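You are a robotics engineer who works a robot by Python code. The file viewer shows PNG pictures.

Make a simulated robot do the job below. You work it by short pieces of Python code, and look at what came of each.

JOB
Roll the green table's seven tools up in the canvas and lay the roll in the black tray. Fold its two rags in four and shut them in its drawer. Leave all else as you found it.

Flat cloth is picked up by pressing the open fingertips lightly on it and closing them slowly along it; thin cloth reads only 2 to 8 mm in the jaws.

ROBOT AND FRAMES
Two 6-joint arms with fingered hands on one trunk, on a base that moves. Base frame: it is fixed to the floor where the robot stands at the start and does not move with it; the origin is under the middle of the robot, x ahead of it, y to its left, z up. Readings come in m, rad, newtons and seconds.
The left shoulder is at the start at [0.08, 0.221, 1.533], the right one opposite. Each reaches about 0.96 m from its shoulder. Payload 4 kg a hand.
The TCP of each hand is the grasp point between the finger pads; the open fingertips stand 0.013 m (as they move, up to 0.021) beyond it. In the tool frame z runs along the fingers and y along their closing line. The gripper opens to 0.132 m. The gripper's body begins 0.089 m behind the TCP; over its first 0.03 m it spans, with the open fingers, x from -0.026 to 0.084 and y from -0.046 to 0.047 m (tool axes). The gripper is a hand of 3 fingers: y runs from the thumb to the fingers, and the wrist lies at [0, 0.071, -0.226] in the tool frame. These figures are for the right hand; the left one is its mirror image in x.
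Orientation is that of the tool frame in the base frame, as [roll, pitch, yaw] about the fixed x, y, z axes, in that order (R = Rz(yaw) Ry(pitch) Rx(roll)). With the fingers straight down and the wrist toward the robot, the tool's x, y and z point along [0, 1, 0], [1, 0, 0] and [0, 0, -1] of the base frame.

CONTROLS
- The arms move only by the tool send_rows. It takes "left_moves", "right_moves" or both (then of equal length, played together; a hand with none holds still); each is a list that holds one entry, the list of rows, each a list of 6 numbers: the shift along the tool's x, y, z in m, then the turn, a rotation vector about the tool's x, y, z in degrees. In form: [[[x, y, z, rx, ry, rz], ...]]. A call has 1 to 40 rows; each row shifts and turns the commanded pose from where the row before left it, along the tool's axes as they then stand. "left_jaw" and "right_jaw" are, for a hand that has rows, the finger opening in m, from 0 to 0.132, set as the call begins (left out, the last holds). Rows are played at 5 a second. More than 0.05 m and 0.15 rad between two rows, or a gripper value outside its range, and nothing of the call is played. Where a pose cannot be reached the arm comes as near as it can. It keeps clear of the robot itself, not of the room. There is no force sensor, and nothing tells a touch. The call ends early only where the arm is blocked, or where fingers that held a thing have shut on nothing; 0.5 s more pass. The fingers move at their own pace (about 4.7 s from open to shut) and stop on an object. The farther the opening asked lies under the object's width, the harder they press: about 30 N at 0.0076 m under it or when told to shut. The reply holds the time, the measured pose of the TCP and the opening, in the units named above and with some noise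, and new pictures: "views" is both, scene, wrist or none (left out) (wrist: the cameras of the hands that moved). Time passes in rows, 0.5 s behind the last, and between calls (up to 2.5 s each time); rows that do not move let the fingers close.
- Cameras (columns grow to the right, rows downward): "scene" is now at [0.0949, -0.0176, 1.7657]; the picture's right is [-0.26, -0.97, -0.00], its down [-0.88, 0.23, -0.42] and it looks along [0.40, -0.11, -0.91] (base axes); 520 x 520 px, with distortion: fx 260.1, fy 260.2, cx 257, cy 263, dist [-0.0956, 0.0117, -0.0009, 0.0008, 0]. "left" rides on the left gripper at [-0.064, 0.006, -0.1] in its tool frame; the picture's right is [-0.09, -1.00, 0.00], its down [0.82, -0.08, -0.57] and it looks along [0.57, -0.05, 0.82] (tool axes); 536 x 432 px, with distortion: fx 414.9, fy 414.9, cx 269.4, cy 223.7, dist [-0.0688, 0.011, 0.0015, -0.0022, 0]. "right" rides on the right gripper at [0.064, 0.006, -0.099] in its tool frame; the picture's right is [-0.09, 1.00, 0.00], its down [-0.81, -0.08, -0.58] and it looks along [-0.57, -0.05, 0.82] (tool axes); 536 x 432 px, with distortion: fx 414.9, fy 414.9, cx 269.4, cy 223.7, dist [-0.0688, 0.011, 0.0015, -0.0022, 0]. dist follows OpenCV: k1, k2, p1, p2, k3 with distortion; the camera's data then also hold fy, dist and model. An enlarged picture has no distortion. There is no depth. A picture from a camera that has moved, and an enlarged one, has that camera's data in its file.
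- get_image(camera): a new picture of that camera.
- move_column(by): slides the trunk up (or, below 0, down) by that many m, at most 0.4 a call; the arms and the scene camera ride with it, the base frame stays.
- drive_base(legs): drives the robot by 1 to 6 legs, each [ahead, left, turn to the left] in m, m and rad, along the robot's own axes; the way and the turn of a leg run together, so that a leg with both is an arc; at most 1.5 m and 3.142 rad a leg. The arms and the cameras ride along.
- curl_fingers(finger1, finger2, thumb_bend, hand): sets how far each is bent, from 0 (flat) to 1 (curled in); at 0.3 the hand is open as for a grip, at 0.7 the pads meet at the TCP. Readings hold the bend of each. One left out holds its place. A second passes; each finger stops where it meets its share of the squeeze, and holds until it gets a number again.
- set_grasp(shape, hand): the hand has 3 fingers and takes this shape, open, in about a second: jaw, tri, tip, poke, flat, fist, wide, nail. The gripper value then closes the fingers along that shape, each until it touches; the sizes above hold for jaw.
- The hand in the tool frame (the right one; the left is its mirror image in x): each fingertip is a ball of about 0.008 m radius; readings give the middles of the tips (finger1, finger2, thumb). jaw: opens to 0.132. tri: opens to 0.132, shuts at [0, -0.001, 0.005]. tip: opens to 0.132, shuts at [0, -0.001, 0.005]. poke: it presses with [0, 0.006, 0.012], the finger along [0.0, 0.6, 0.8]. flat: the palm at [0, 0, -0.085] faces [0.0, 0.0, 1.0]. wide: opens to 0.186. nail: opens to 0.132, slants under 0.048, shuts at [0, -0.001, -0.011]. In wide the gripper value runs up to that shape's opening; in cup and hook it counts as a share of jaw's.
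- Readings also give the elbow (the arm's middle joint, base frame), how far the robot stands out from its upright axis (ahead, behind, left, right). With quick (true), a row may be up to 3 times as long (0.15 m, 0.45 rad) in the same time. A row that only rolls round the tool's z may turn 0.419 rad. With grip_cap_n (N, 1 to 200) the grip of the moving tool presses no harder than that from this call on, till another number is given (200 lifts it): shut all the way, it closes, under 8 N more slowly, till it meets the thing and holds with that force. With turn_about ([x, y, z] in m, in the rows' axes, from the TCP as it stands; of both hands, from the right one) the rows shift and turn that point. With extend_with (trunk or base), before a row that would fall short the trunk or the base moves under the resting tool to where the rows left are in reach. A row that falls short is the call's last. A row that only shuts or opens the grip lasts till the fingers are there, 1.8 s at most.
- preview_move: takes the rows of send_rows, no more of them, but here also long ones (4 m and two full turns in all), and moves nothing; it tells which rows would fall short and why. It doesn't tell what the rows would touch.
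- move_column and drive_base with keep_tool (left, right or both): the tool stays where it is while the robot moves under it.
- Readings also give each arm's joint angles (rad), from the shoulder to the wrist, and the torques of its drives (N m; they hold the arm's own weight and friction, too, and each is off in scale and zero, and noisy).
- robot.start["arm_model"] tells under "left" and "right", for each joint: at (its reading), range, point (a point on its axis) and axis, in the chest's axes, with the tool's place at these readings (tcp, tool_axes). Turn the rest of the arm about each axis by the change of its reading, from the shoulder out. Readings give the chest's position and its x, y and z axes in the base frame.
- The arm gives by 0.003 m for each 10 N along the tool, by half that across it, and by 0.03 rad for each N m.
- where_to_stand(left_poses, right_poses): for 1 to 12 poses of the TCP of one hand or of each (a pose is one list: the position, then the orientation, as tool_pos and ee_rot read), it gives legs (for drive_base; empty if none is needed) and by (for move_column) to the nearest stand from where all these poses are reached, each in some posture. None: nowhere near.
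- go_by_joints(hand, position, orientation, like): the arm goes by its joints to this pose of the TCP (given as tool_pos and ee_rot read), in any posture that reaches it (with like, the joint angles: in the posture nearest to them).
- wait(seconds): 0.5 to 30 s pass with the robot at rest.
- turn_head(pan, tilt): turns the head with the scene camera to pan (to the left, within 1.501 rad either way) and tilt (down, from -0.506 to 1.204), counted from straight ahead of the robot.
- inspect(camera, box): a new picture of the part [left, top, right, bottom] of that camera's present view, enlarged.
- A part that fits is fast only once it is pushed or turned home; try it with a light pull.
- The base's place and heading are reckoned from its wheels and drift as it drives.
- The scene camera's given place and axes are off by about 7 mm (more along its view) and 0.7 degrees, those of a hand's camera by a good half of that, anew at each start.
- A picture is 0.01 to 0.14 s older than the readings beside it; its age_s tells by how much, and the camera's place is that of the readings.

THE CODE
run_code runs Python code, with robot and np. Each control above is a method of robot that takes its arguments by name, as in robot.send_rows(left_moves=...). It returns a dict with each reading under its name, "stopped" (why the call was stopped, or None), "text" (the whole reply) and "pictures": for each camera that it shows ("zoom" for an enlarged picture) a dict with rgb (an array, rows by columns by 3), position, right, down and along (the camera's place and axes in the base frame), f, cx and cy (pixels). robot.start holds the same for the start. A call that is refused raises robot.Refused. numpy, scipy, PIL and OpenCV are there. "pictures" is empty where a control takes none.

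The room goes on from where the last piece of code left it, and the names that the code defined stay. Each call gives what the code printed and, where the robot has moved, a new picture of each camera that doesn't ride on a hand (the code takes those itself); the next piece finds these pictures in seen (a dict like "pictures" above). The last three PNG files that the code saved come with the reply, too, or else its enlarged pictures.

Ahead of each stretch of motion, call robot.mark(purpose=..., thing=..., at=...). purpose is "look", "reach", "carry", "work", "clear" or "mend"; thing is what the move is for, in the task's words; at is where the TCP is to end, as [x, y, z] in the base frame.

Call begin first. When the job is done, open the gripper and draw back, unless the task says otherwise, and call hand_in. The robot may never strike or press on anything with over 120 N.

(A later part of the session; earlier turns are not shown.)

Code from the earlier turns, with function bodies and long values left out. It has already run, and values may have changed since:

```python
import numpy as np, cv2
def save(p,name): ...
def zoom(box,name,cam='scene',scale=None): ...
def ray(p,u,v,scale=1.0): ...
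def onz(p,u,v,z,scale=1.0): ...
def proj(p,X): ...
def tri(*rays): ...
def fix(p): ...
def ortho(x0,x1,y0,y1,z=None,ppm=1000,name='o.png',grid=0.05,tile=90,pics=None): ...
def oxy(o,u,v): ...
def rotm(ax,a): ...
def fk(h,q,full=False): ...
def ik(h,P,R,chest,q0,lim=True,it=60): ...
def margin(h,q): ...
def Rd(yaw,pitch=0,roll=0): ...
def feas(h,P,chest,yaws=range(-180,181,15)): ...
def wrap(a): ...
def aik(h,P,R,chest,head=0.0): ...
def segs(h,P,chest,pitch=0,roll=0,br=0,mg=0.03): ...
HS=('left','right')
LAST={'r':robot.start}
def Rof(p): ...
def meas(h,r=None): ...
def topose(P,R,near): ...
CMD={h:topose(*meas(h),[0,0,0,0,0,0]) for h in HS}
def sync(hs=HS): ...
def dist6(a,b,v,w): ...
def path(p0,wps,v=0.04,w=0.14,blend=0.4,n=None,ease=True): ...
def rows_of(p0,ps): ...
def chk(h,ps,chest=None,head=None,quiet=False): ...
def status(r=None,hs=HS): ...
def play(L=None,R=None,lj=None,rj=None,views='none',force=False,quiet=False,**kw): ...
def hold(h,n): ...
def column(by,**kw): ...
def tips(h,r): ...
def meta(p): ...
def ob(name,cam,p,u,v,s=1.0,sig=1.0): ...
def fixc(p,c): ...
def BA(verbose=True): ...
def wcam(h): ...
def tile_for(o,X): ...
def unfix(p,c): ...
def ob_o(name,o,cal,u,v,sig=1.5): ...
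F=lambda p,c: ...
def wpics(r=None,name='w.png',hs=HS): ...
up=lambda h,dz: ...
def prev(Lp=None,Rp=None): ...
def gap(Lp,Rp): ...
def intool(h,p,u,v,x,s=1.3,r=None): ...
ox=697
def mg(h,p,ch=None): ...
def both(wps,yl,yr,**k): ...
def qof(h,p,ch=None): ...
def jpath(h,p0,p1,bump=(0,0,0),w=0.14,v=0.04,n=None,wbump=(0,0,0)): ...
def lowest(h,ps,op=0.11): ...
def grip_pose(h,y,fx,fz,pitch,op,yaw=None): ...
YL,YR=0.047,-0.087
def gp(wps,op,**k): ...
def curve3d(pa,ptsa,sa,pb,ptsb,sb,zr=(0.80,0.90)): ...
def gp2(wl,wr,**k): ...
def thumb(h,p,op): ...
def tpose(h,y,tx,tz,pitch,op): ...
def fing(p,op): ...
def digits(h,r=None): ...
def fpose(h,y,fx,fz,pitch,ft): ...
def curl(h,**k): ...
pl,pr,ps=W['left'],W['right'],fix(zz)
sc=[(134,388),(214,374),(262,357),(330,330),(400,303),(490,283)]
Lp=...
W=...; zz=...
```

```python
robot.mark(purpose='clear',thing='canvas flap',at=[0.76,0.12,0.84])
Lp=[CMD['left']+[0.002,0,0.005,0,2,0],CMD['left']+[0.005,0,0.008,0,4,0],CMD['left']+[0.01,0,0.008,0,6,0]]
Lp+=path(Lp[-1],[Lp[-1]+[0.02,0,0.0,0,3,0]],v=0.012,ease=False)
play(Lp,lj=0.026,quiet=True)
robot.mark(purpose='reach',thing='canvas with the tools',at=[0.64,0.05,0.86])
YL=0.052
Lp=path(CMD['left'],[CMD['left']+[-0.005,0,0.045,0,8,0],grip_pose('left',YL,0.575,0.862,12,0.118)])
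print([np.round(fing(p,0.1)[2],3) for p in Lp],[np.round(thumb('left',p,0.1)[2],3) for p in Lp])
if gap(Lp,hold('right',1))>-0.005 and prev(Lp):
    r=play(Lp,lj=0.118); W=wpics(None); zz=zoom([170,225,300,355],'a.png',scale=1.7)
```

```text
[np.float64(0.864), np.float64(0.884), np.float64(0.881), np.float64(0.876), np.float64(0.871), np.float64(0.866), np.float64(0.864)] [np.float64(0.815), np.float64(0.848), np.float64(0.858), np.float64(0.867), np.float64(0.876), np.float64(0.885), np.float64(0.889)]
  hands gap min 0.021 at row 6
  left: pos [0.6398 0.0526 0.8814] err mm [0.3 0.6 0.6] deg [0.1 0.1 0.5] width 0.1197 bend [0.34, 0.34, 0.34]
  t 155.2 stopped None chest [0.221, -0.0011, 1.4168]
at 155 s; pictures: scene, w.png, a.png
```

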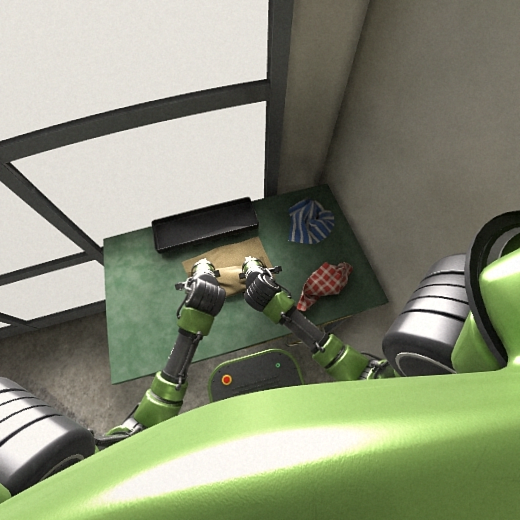

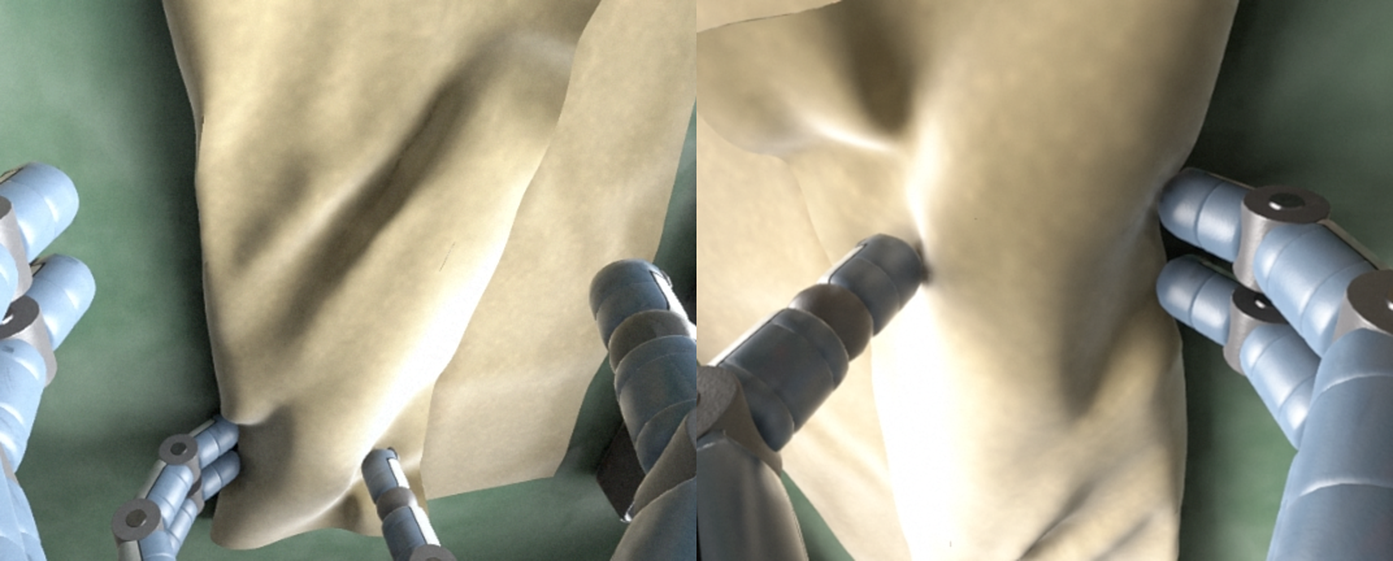

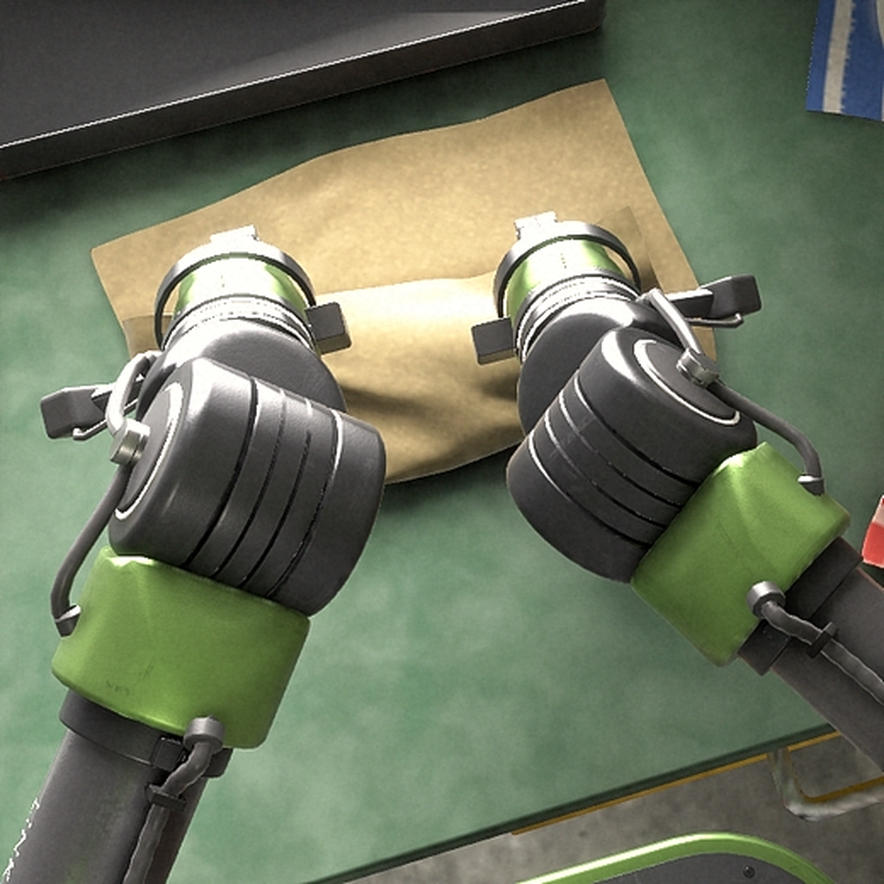

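```python
pl,pr,ps=W['left'],W['right'],fix(zz)
sc=[(120,318),(160,313),(315,292),(400,283),(495,273),(560,240),(632,206)]
print('edge',curve3d(pl,[(600,5),(570,75),(548,145),(520,205),(490,285),(460,345),(437,380),(425,470)],1.3,ps,sc,1.7))
print('edge R',curve3d(pr,[(u-ox,v) for u,v in [(790,165),(815,230),(873,360),(885,480)]],1.3,ps,sc,1.7))
print('fold',[onz(pl,u,v,0.815,1.3) for u,v in [(165,5),(198,130),(203,250),(222,410)]],[onz(pr,u-ox,v,0.815,1.3) for u,v in [(1237,5),(1195,150),(1184,380),(1178,540)]])
print('black top',[onz(pl,447,255,z,1.3) for z in (0.83,0.835,0.84)], tri(ray(pl,447,255,1.3),ray(pr,950-ox,545,1.3)))
print('far edge',[onz(ps,u,v,0.805,1.7) for u,v in [(91,249),(200,208),(330,152),(480,120),(603,79)]])
```

```text
edge [[ 0.7288  0.1093  0.8175  0.6779]
 [ 0.7252  0.0879  0.818   0.8111]
 [ 0.7198  0.0667  0.8255  0.7043]
 [ 0.7174  0.0435  0.8235  0.5176]
 [ 0.7097  0.0147  0.8315  0.3413]
 [ 0.7066 -0.0173  0.828   0.323 ]
 [ 0.7063 -0.0469  0.818   0.3458]
 [ 0.7048 -0.0929  0.8325  0.3414]]
edge R [[ 0.7199 -0.1038  0.805   0.4396]
 [ 0.7123 -0.0878  0.813   0.3861]
 [ 0.7134 -0.0343  0.808   0.3093]
 [ 0.7099  0.0047  0.828   0.2081]]
fold [array([0.601 , 0.0982, 0.815 ]), array([0.608 , 0.0642, 0.815 ]), array([0.6075, 0.0221, 0.815 ]), array([ 0.6112, -0.0579,  0.815 ])] [array([ 0.6053, -0.1384,  0.815 ]), array([ 0.6113, -0.1116,  0.815 ]), array([ 0.6103, -0.047 ,  0.815 ]), array([0.6076, 0.0326, 0.815 ])]
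black top [array([0.6903, 0.0272, 0.83  ]), array([0.6878, 0.0304, 0.835 ]), array([0.6852, 0.0335, 0.84  ])] (array([0.688 , 0.0298, 0.834 ]), [0.00023165804307716633, 0.00023165804307718536])
far edge [array([0.7831, 0.1455, 0.805 ]), array([0.7921, 0.0835, 0.805 ]), array([0.8074, 0.0069, 0.805 ]), array([ 0.8049, -0.0794,  0.805 ]), array([ 0.8123, -0.1539,  0.805 ])]
at 155 s; pictures: none, as the robot has not moved
```

```python
robot.mark(purpose='reach',thing='canvas with the tools',at=[0.651,YL,0.819])
curl('right',thumb_bend=0.42)
ft,tt=digits('right'); print(ft,tt)
Rp=path(CMD['right'],[fpose('right',YR,0.606,0.8115,3.0,ft)],w=0.05)
print('right thumb',Rp[-1][:3]+Rof(Rp[-1])@tt)
Lp=path(CMD['left'],[tpose('left',YL,0.697,0.862,13,0.093),tpose('left',YL,0.698,0.842,12,0.093),tpose('left',YL,0.7045,0.828,8,0.093),tpose('left',YL,0.7055,0.817,2.6,0.093)],v=0.008,w=0.06)
print([np.round(fing(p,0.093),3) for p in Lp])
if prev(Lp,Rp):
    r=play(Lp,Rp,lj=0.093,views='wrist'); W=wpics(r); zz=zoom([170,225,300,355],'a.png',scale=1.7)
    for h in HS: print(tips(h,r))
```

```text
right [0.53, 0.53, 0.42] [[0.6105, -0.0986, 0.8106], [0.6101, -0.0751, 0.8104], [0.6979, -0.0878, 0.8336]]
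[-0.      0.0358  0.0053] [ 0.     -0.0548  0.0044]
right thumb [ 0.6964 -0.087   0.8171]
[array([0.588, 0.052, 0.861]), array([0.588, 0.052, 0.853]), array([0.589, 0.052, 0.845]), array([0.59 , 0.052, 0.837]), array([0.59 , 0.052, 0.829]), array([0.591, 0.052, 0.822]), array([0.592, 0.052, 0.816]), array([0.595, 0.052, 0.812]), array([0.596, 0.052, 0.811]), array([0.596, 0.052, 0.811])]
  left: pos [0.6498 0.0521 0.8185] err mm [-0.1  0.1 -0.2] deg [ 0.1 -0.2  0.4] width 0.0936 bend [0.42, 0.42, 0.42]
  right: pos [ 0.6424 -0.0873  0.8179] err mm [ 0.9 -0.3 -0.8] deg [-0.2 -0.  -0.3] width 0.0769 bend [0.53, 0.53, 0.42]
  t 158.7 stopped None chest [0.2213, -0.0012, 1.4167]
[[0.5947 0.0636 0.8107]
 [0.5949 0.0391 0.811 ]
 [0.7057 0.052  0.8169]]
[[ 0.6072 -0.0988  0.8108]
 [ 0.6067 -0.0753  0.8107]
 [ 0.6974 -0.0879  0.8164]]
at 159 s; pictures: scene, w.png, a.png
```

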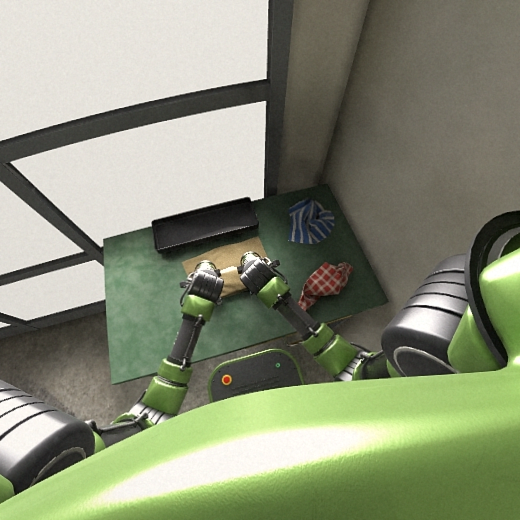

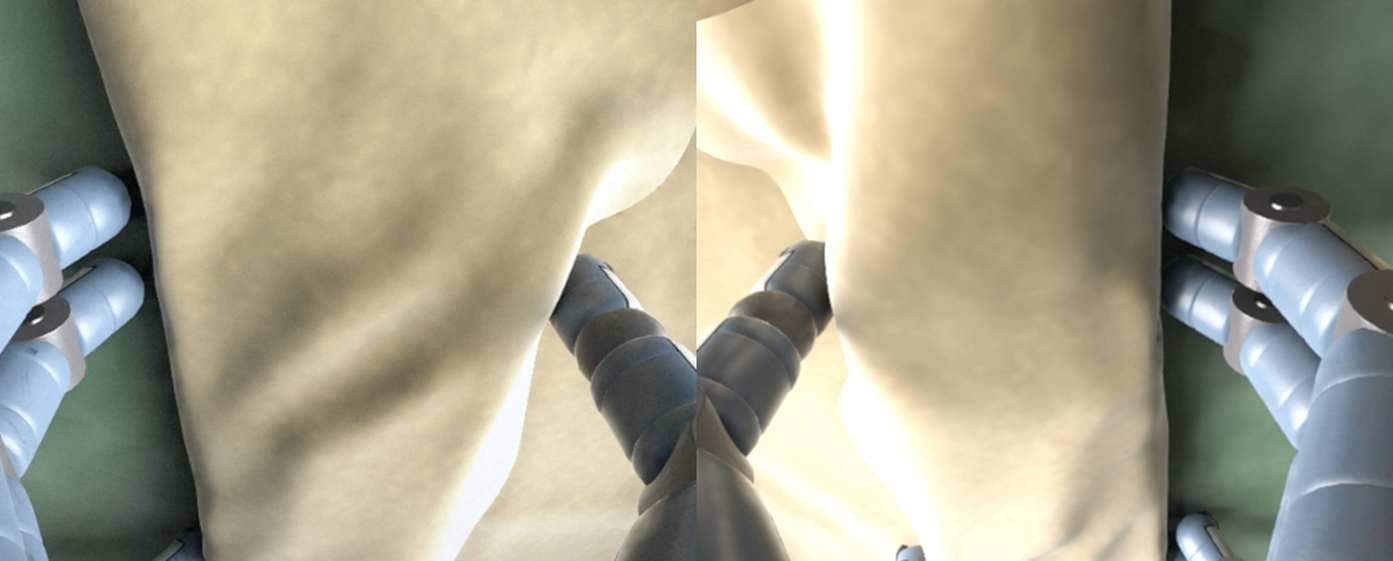

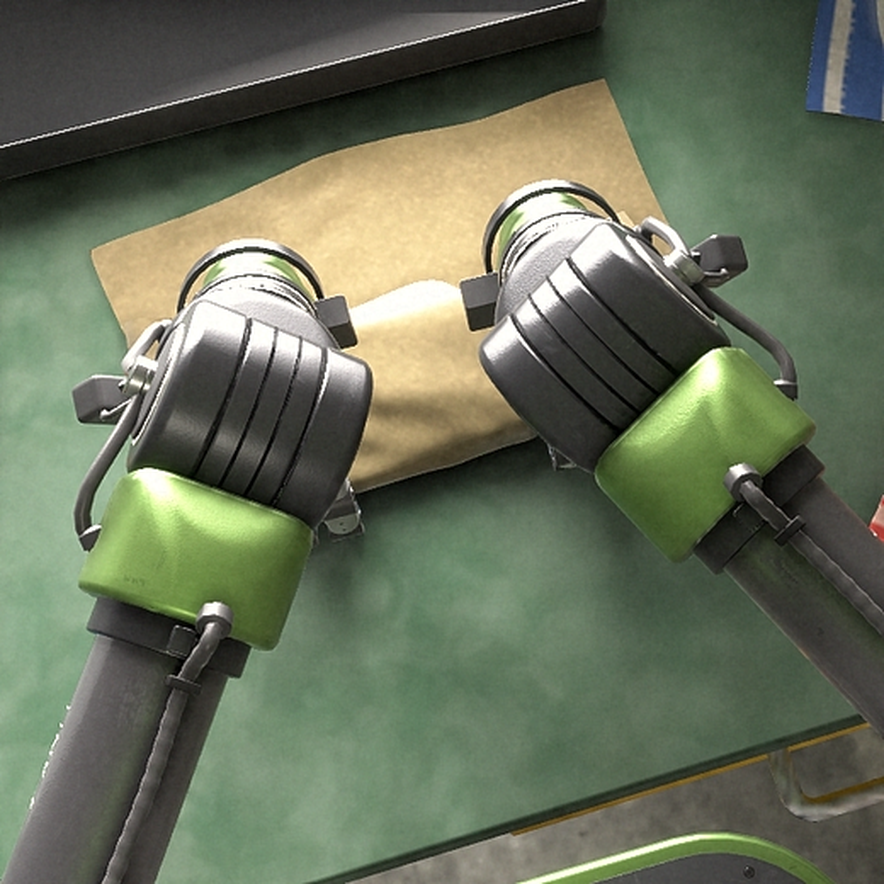

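```python
robot.mark(purpose='work',thing='canvas, roll up',at=[0.65,YL,0.82])
r=play(hold('left',6),hold('right',6),lj=0.0,rj=0.0,grip_cap_n=14,views='wrist'); W=wpics(r); zz=zoom([170,225,300,355],'a.png',scale=1.7)
for h in HS: print(tips(h,r))
```

```text
left: pos [0.6502 0.0516 0.8219] err mm [ 0.3 -0.4  3.2] deg [ 0.1 -0.4  0.3] width 0.0239 bend [0.72, 0.71, 0.55]
  right: pos [ 0.6424 -0.0874  0.8187] err mm [ 0.9 -0.4  0. ] deg [-0.2 -0.2 -0.3] width 0.0285 bend [0.73, 0.73, 0.48]
  t 164.7 stopped None chest [0.2204, -0.0012, 1.4168]
[[0.6464 0.0638 0.8181]
 [0.6449 0.0395 0.8168]
 [0.6826 0.0519 0.8197]]
[[ 0.6422 -0.0994  0.8136]
 [ 0.643  -0.0758  0.8144]
 [ 0.6879 -0.0867  0.8175]]
at 165 s; pictures: scene, w.png, a.png
```

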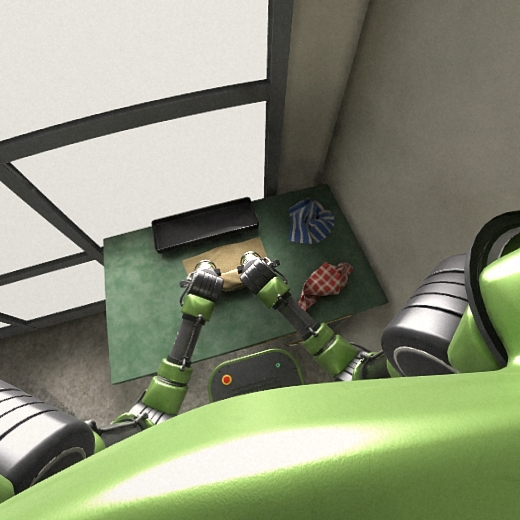

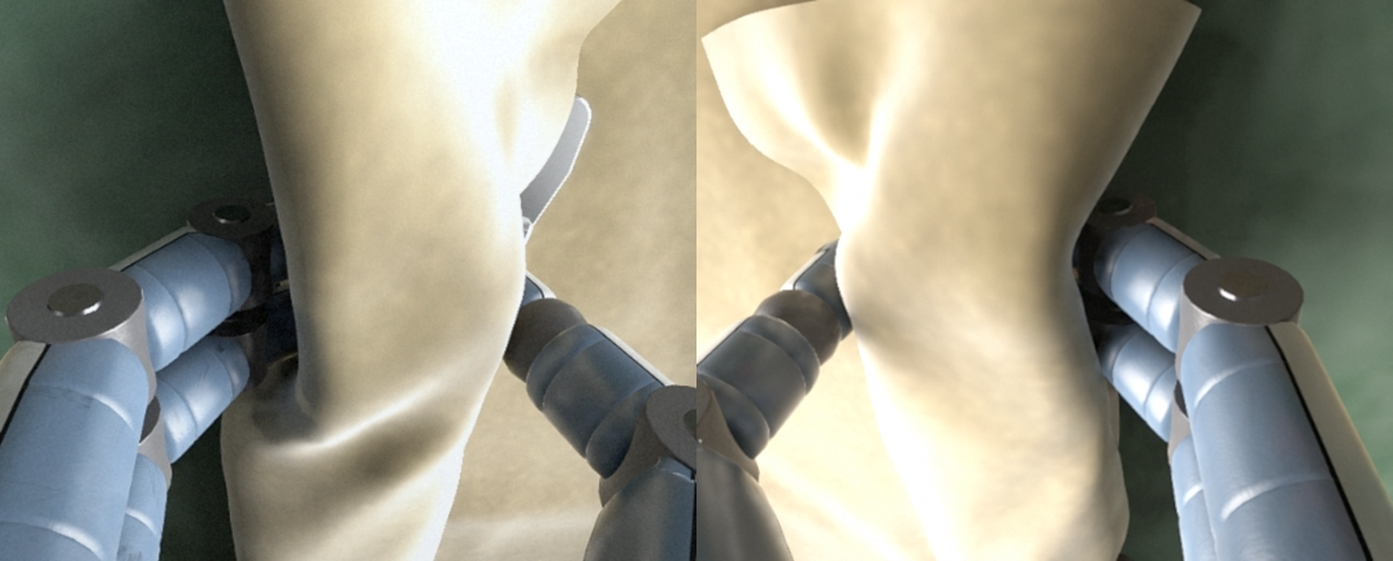

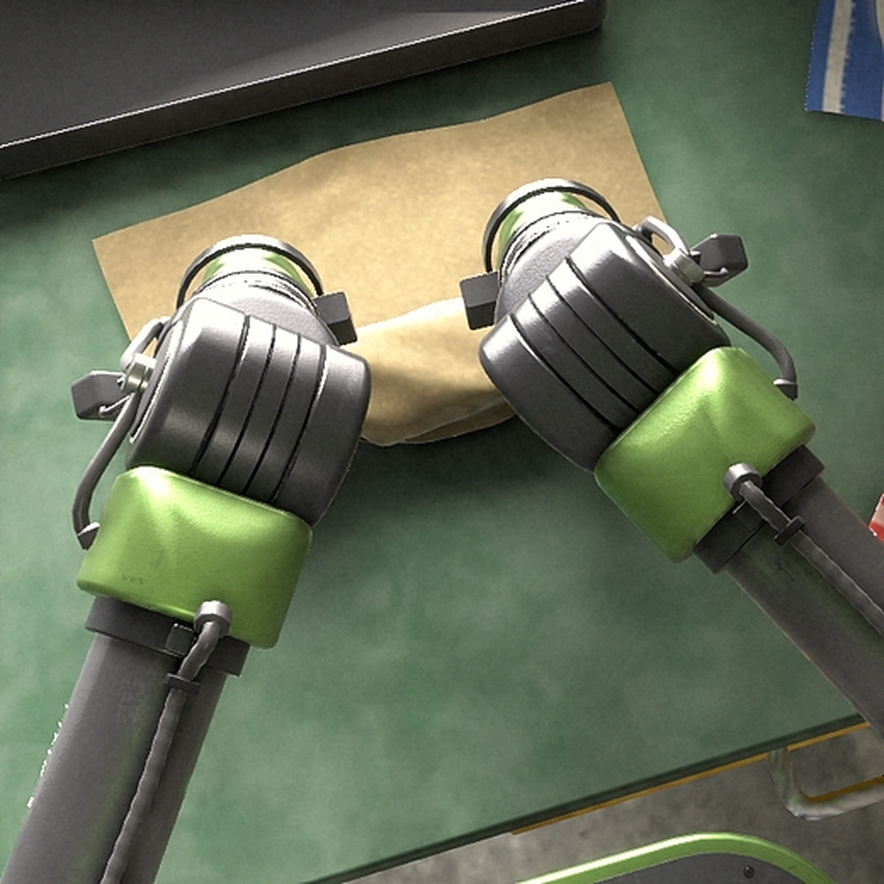

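```python
Lp=path(CMD['left'],[CMD['left']+[0.003,0,0.014,0,0,0]],v=0.005)
Rp=path(CMD['right'],[CMD['right']+[0,0,0.0,2,0,0]],n=len(Lp))
r=play(Lp,Rp,views='wrist'); W=wpics(r)
for h in HS: print(tips(h,r))
print('spoon',onz(W['left'],560,130,0.81,1.3))
```

```text
left: pos [0.6531 0.0518 0.8323] err mm [ 0.2 -0.2 -0.4] deg [0.1 0.1 0.3] width 0.0183 bend [0.73, 0.72, 0.57]
  right: pos [ 0.6431 -0.0878  0.8193] err mm [ 1.6 -0.8  0.6] deg [ 0.  -0.1 -0.4] width 0.0273 bend [0.73, 0.74, 0.48]
  t 169.1 stopped None chest [0.2211, -0.0011, 1.4167]
[[0.6534 0.0638 0.8293]
 [0.6506 0.039  0.8272]
 [0.6816 0.0525 0.8305]]
[[ 0.6444 -0.0997  0.8131]
 [ 0.6433 -0.0756  0.8156]
 [ 0.689  -0.0869  0.8175]]
spoon [0.7031 0.0843 0.81  ]
at 169 s; pictures: scene, w.png
```

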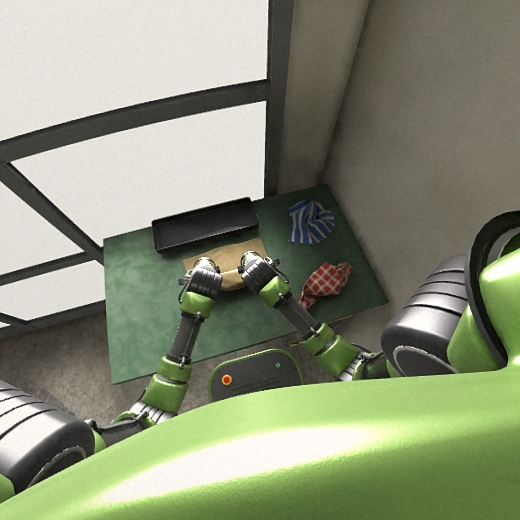

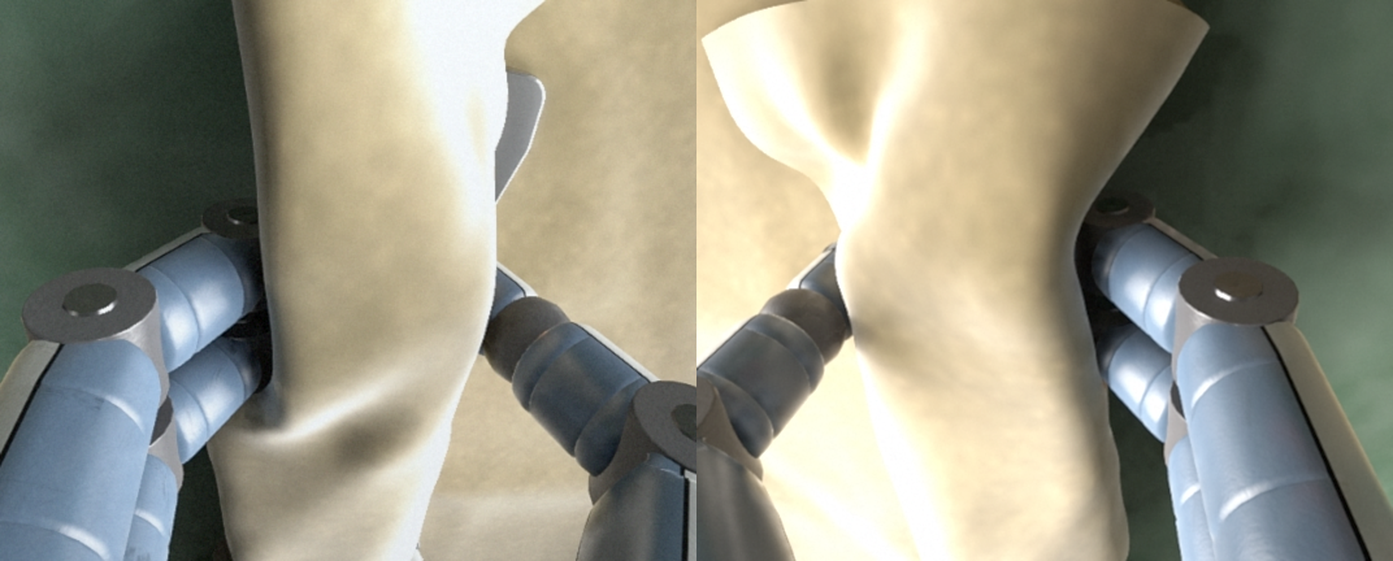

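```python
robot.mark(purpose='work',thing='canvas, roll up',at=[0.685,YL,0.84])
ftl,ttl=digits('left'); ftr,ttr=digits('right')
Lp=path(CMD['left'],[fpose('left',YL,0.692,0.831,-20,ttl),fpose('left',YL,0.703,0.826,-42,ttl),fpose('left',YL,0.704,0.8155,-55,ttl)],v=0.012,w=0.09)
Rp=path(CMD['right'],[fpose('right',YR,0.692,0.823,-20,ttr),fpose('right',YR,0.697,0.822,-42,ttr),fpose('right',YR,0.698,0.8155,-55,ttr)],v=0.012,w=0.09,n=len(Lp))
chk('left',Lp);chk('right',Rp)
if prev(Lp,Rp):
    r=play(Lp,Rp,views='wrist'); W=wpics(r); zz=zoom([170,215,300,345],'a.png',scale=1.7)
    for h in HS: print(tips(h,r))
```

```text
chk left: 13 rows, min margin 0.16 at row 12 [   0.69     0.052    0.84  -180.     -55.       0.   ], max joint step 0.16
  chk right: 13 rows, min margin 0.12 at row 12 [  0.675  -0.087   0.855 180.    -55.      0.   ], max joint step 0.13
  left: pos [0.6902 0.0517 0.8404] err mm [ 0.  -0.3 -0.1] deg [-0.3  0.3  0.1] width 0.0102 bend [0.75, 0.72, 0.59]
  right: pos [ 0.6756 -0.0874  0.8544] err mm [ 0.3 -0.4 -1. ] deg [-0.1  0.3 -0.4] width 0.0223 bend [0.73, 0.74, 0.5]
  t 172.6 stopped None chest [0.2239, -0.0012, 1.4167]
[[0.6891 0.0635 0.8358]
 [0.6837 0.0396 0.8399]
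 [0.7014 0.0516 0.8192]]
[[ 0.6713 -0.0992  0.8507]
 [ 0.6734 -0.0758  0.85  ]
 [ 0.6945 -0.0874  0.8206]]
at 173 s; pictures: scene, w.png, a.png
```

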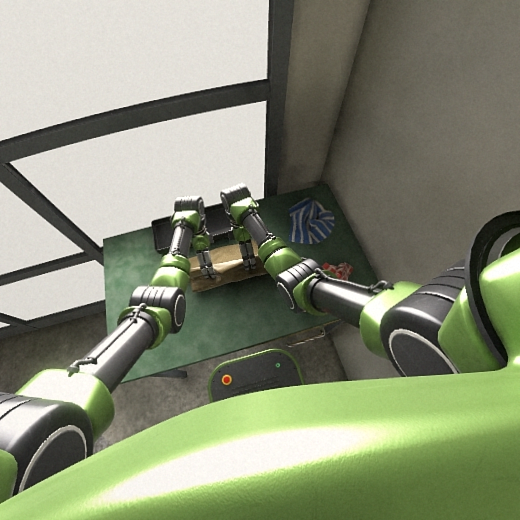

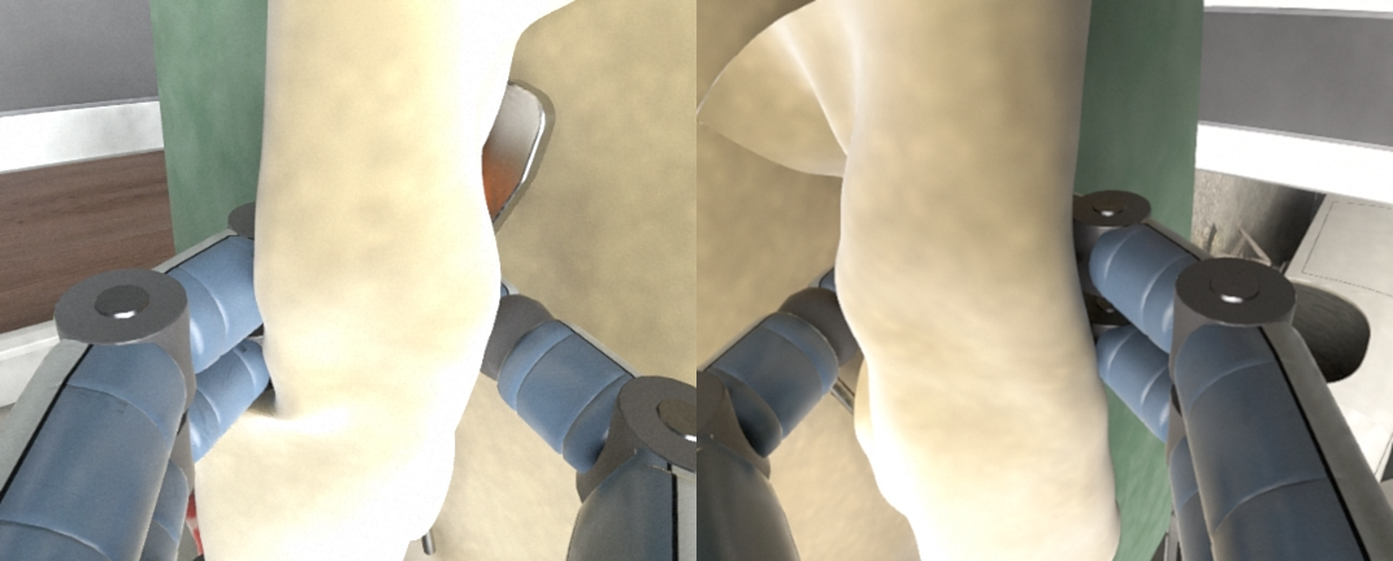

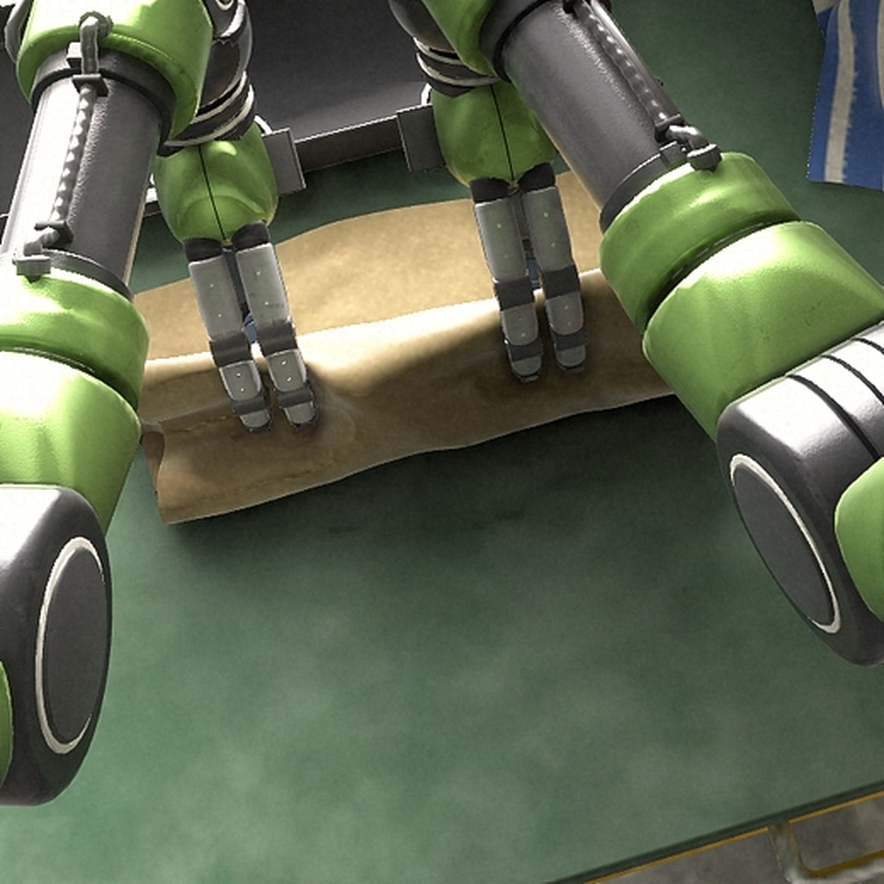

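```python
za=zoom([270,300,436,432],'a.png',cam='left',scale=1.5)
zb=zoom([40,220,240,432],'b.png',cam='right',scale=1.5)
zc=zoom([320,0,536,240],'c.png',cam='left',scale=1.5)
pl,pr,ps=W['left'],W['right'],fix(zz)
print('fold',[onz(ps,u,v,0.81,1.7) for u,v in [(165,523),(300,490),(400,456),(560,420),(670,396)]])
print('far edge',[onz(ps,u,v,0.805,1.7) for u,v in [(136,294),(320,226),(460,200),(565,172)]])
print('thin',[onz(pl,428,545,z,1.3) for z in (0.805,0.81,0.82)],[onz(pr,843-ox,395,z,1.3) for z in (0.805,0.81,0.82)],proj(pl,tips('right',LAST['r']))*1.3,proj(pr,tips('left',LAST['r']))*1.3)
print('spoon',[onz(pl,520,110,z,1.3) for z in (0.805,0.81,0.82)])
```

```text
fold [array([0.6548, 0.1238, 0.81  ]), array([0.6539, 0.0533, 0.81  ]), array([ 0.6584, -0.0008,  0.81  ]), array([ 0.6557, -0.0866,  0.81  ]), array([ 0.6533, -0.1464,  0.81  ])]
far edge [array([0.7918, 0.1183, 0.805 ]), array([0.8064, 0.0123, 0.805 ]), array([ 0.8016, -0.067 ,  0.805 ]), array([ 0.8033, -0.1287,  0.805 ])]
thin [array([ 0.7116, -0.0606,  0.805 ]), array([ 0.7147, -0.0511,  0.81  ]), array([ 0.7209, -0.0319,  0.82  ])] [array([ 0.7085, -0.0497,  0.805 ]), array([ 0.7106, -0.0542,  0.81  ]), array([ 0.7148, -0.0633,  0.82  ])] [[261.8147 570.8235]
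 [265.309  544.313 ]
 [357.7468 565.435 ]] [[323.9508 589.2399]
 [333.6875 552.6279]
 [267.1626 578.7155]]
spoon [array([0.7004, 0.0908, 0.805 ]), array([0.7041, 0.0924, 0.81  ]), array([0.7115, 0.0955, 0.82  ])]
at 177 s; pictures: a.png, b.png, c.png
```

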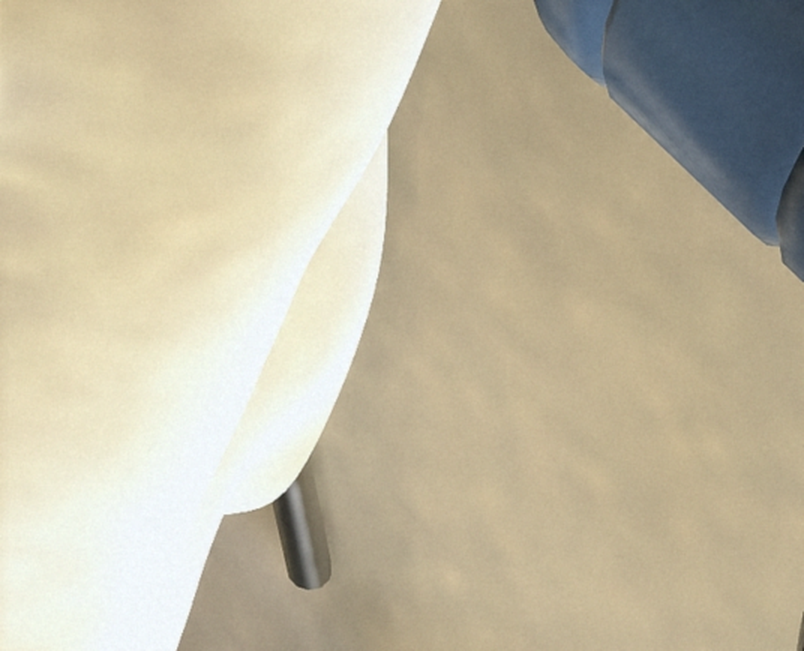

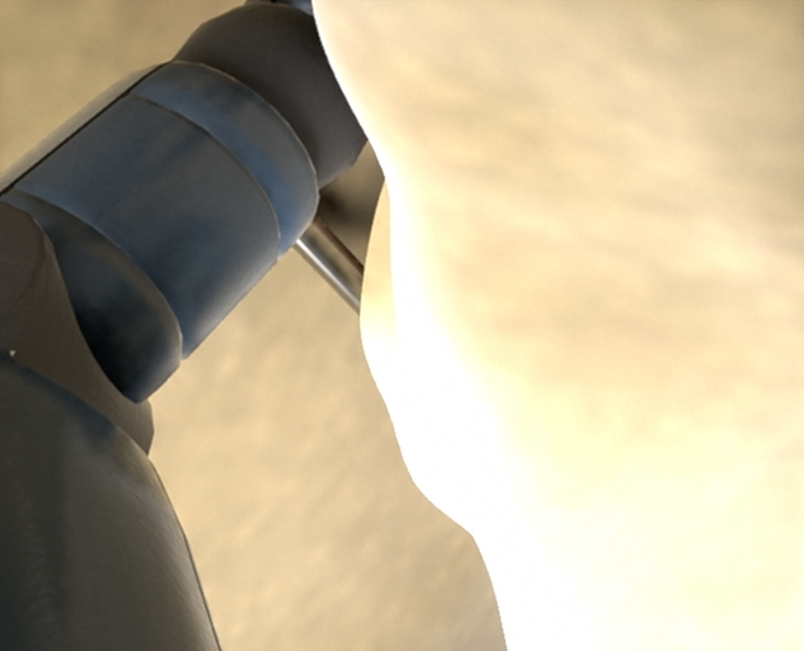

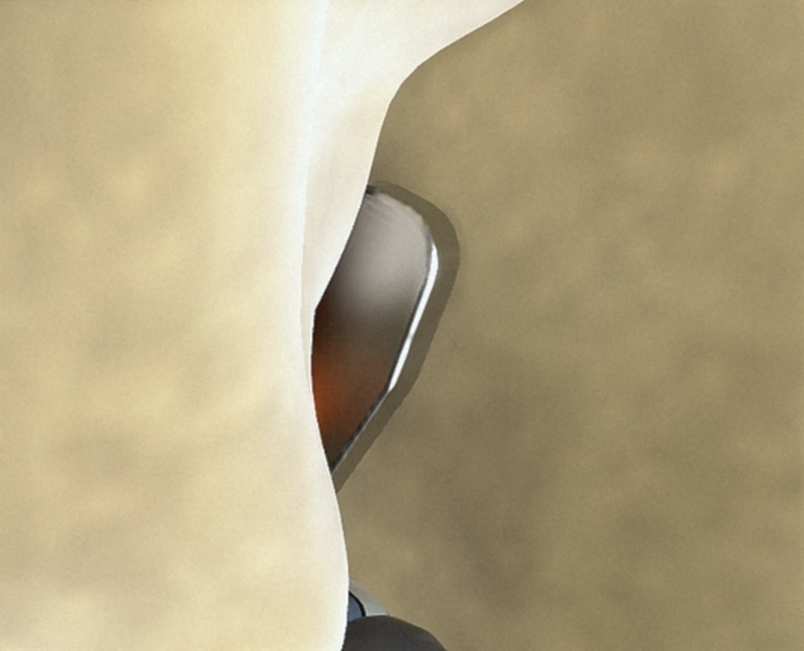

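```python
ftl,ttl=digits('left'); ftr,ttr=digits('right')
Lp=path(CMD['left'],[fpose('left',YL,0.712,0.8225,-53,ttl),fpose('left',YL,0.725,0.821,-52,ttl),fpose('left',YL,0.727,0.8145,-52,ttl)],v=0.007)
Rp=path(CMD['right'],[fpose('right',YR,0.706,0.8225,-53,ttr),fpose('right',YR,0.720,0.821,-52,ttr),fpose('right',YR,0.722,0.8145,-52,ttr)],v=0.007,n=len(Lp))
if prev(Lp,Rp):
    r=play(Lp,Rp,views='wrist'); W=wpics(r); zz=zoom([170,215,300,345],'a.png',scale=1.7)
    for h in HS: print(tips(h,r))
    pl,pr,ps=W['left'],W['right'],fix(zz)
```

```text
left: pos [0.7148 0.052  0.8346] err mm [ 0.2  0.  -0.4] deg [0.1 0.1 0.1] width 0.0109 bend [0.75, 0.71, 0.59]
  right: pos [ 0.7021 -0.0874  0.8467] err mm [ 0.9 -0.4 -0.5] deg [-0.2  0.3 -0.2] width 0.0223 bend [0.73, 0.74, 0.51]
  t 181.0 stopped None chest [0.2243, -0.0011, 1.4167]
[[0.7145 0.0638 0.8289]
 [0.7076 0.04   0.8326]
 [0.7274 0.0518 0.815 ]]
[[ 0.6981 -0.0992  0.8428]
 [ 0.7001 -0.0758  0.8422]
 [ 0.7228 -0.0868  0.8147]]
at 181 s; pictures: scene, w.png, a.png
```

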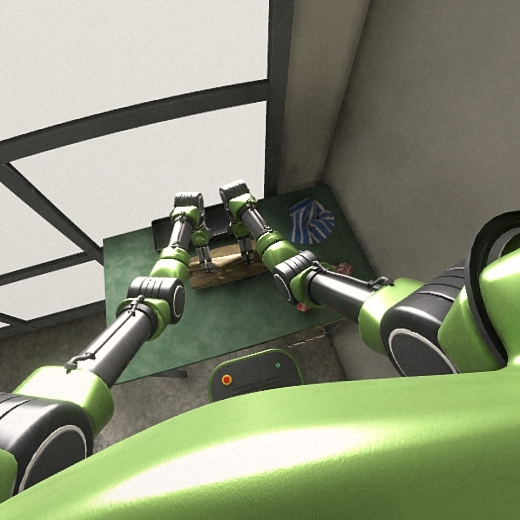

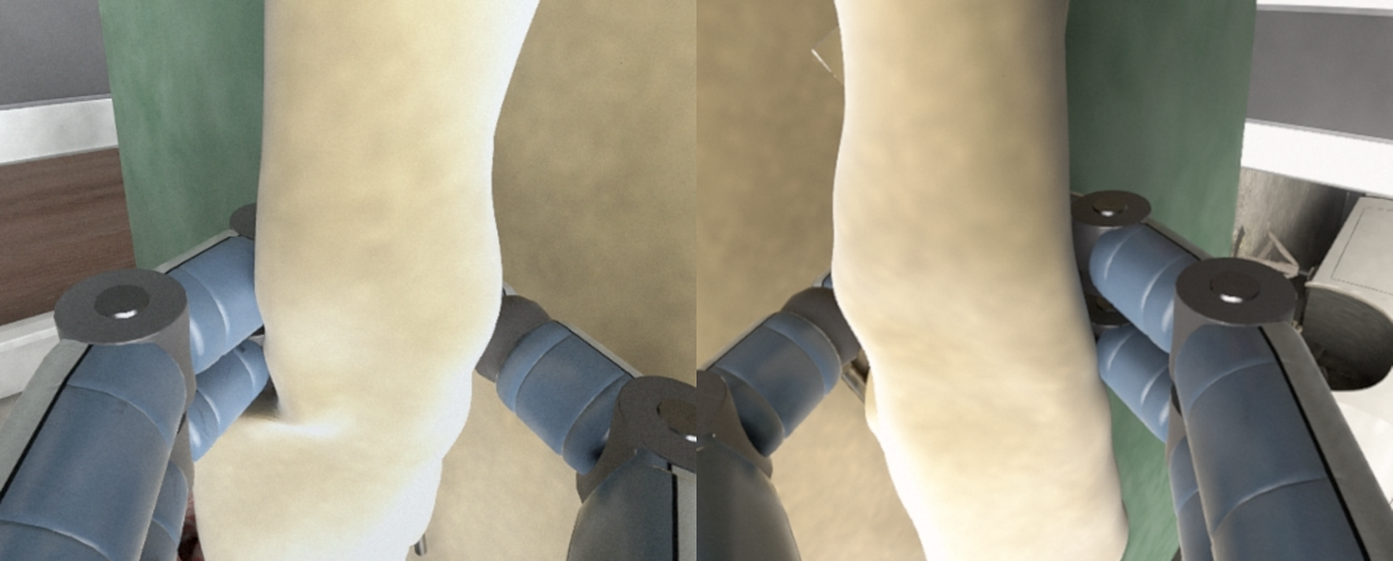

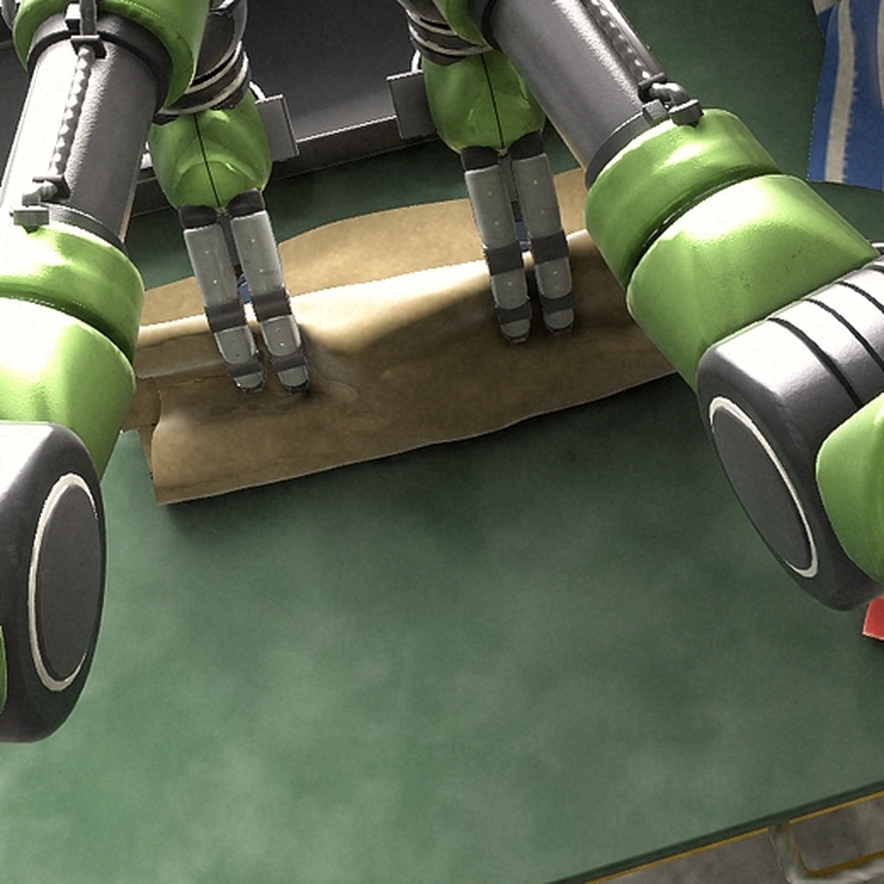

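```python
ftl,ttl=digits('left'); ftr,ttr=digits('right')
Lp=path(CMD['left'],[fpose('left',YL,0.722,0.8132,-50,ttl),fpose('left',YL,0.675,0.8132,-50,ttl)],v=0.008)
Rp=path(CMD['right'],[fpose('right',YR,0.718,0.8136,-50,ttr),fpose('right',YR,0.676,0.8136,-50,ttr)],v=0.008,n=len(Lp))
if prev(Lp,Rp):
    r=play(Lp,Rp,views='wrist'); W=wpics(r); zz=zoom([170,215,300,345],'a.png',scale=1.7)
    for h in HS: print(tips(h,r))
    pl,pr,ps=W['left'],W['right'],fix(zz)
```

```text
left: pos [0.6625 0.0519 0.8324] err mm [ 0.8 -0.1  0.1] deg [-0.1  0.3  0.2] width 0.0102 bend [0.75, 0.72, 0.59]
  right: pos [ 0.6544 -0.0875  0.8443] err mm [ 0.4 -0.5 -0.5] deg [ 0.1  0.1 -0.1] width 0.0211 bend [0.73, 0.74, 0.51]
  t 184.4 stopped None chest [0.2237, -0.0011, 1.4167]
[[0.6624 0.0637 0.8267]
 [0.6567 0.0398 0.8304]
 [0.6757 0.0527 0.8121]]
[[ 0.6505 -0.0993  0.8401]
 [ 0.6521 -0.0759  0.8411]
 [ 0.6767 -0.0874  0.8138]]
at 185 s; pictures: scene, w.png, a.png
```

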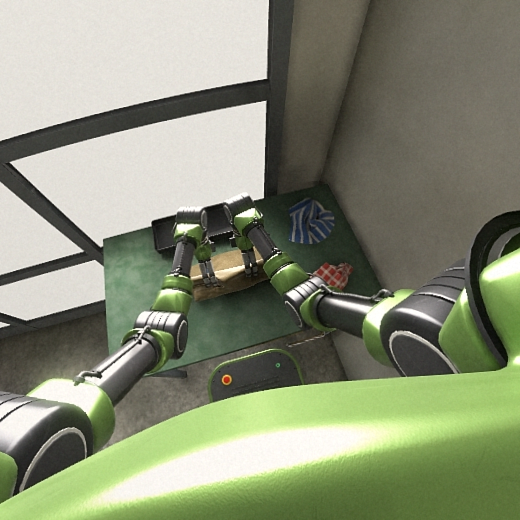

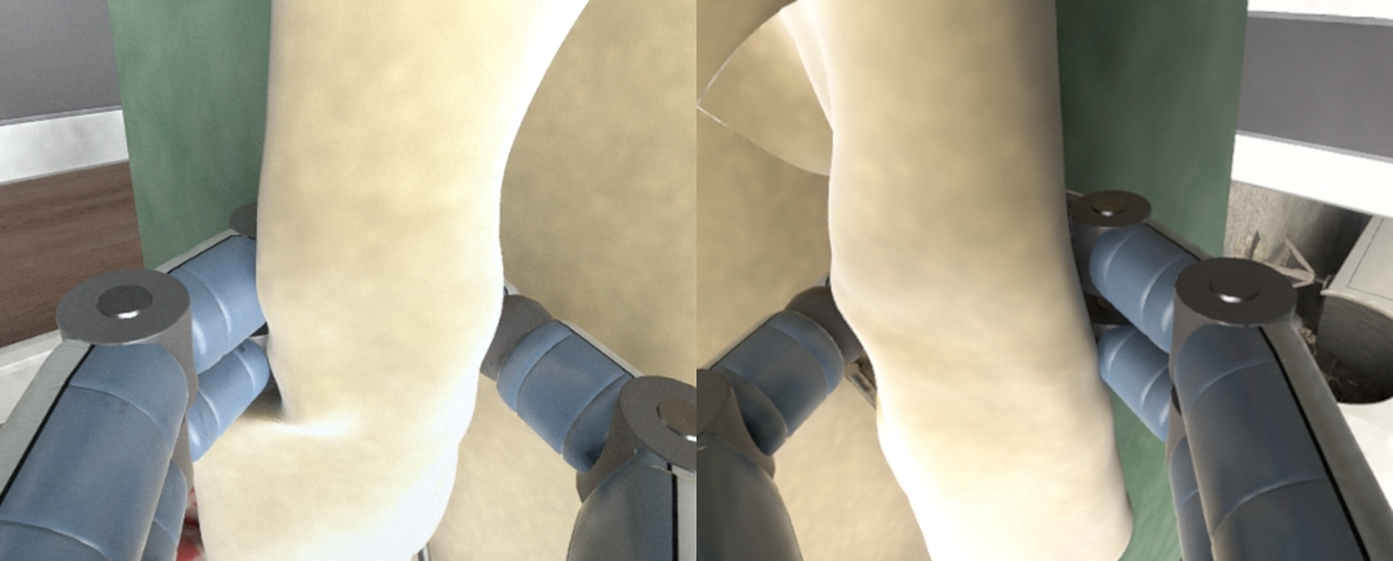

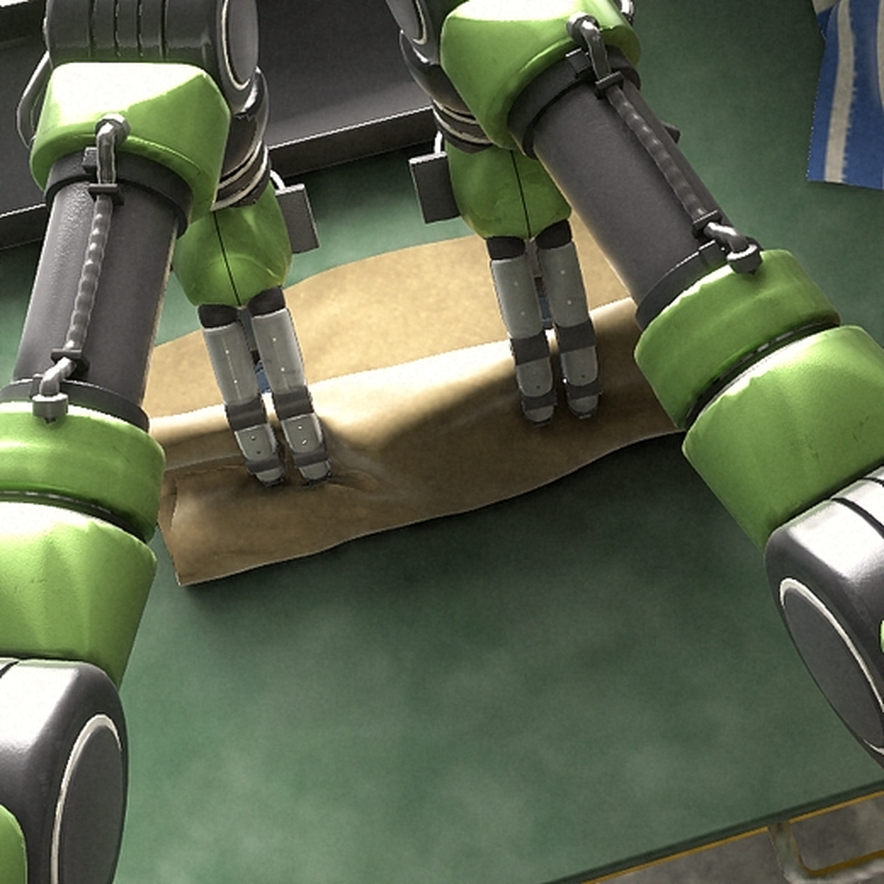

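```python
print('fold',[onz(ps,u,v,0.81,1.7) for u,v in [(181,586),(350,540),(480,508),(620,448)]])
print('far edge',[onz(ps,u,v,0.805,1.7) for u,v in [(155,348),(325,270),(470,237)]])
ftl,ttl=digits('left'); ftr,ttr=digits('right')
Lp=path(CMD['left'],[fpose('left',YL,0.672,0.8145,-48,ttl),fpose('left',YL,0.637,0.8145,-48,ttl)],v=0.01)
Rp=path(CMD['right'],[fpose('right',YR,0.673,0.8155,-48,ttr),fpose('right',YR,0.640,0.8155,-48,ttr)],v=0.01,n=len(Lp))
if prev(Lp,Rp):
    r=play(Lp,Rp,views='wrist'); W=wpics(r); zz=zoom([170,225,300,355],'a.png',scale=1.7)
    for h in HS: print(tips(h,r))
    pl,pr,ps=W['left'],W['right'],fix(zz)
```

```text
fold [array([0.6192, 0.1215, 0.81  ]), array([0.6202, 0.034 , 0.81  ]), array([ 0.6192, -0.0343,  0.81  ]), array([ 0.6318, -0.1128,  0.81  ])]
far edge [array([0.7565, 0.1135, 0.805 ]), array([0.7784, 0.0152, 0.805 ]), array([ 0.777 , -0.0669,  0.805 ])]
  left: pos [0.6244 0.0515 0.8337] err mm [ 1.4 -0.5 -0.5] deg [-0.1 -0.   0.3] width 0.0102 bend [0.74, 0.72, 0.59]
  right: pos [ 0.617  -0.0876  0.8447] err mm [ 0.4 -0.6 -0.5] deg [ 0.1 -0.1 -0.3] width 0.0208 bend [0.73, 0.73, 0.51]
  t 186.6 stopped None chest [0.2235, -0.0012, 1.4168]
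[[0.6241 0.0633 0.8295]
 [0.6187 0.0394 0.8315]
 [0.6384 0.0523 0.814 ]]
[[ 0.6133 -0.0994  0.8404]
 [ 0.6149 -0.076   0.8414]
 [ 0.6404 -0.0876  0.8151]]
at 187 s; pictures: scene, w.png, a.png
```

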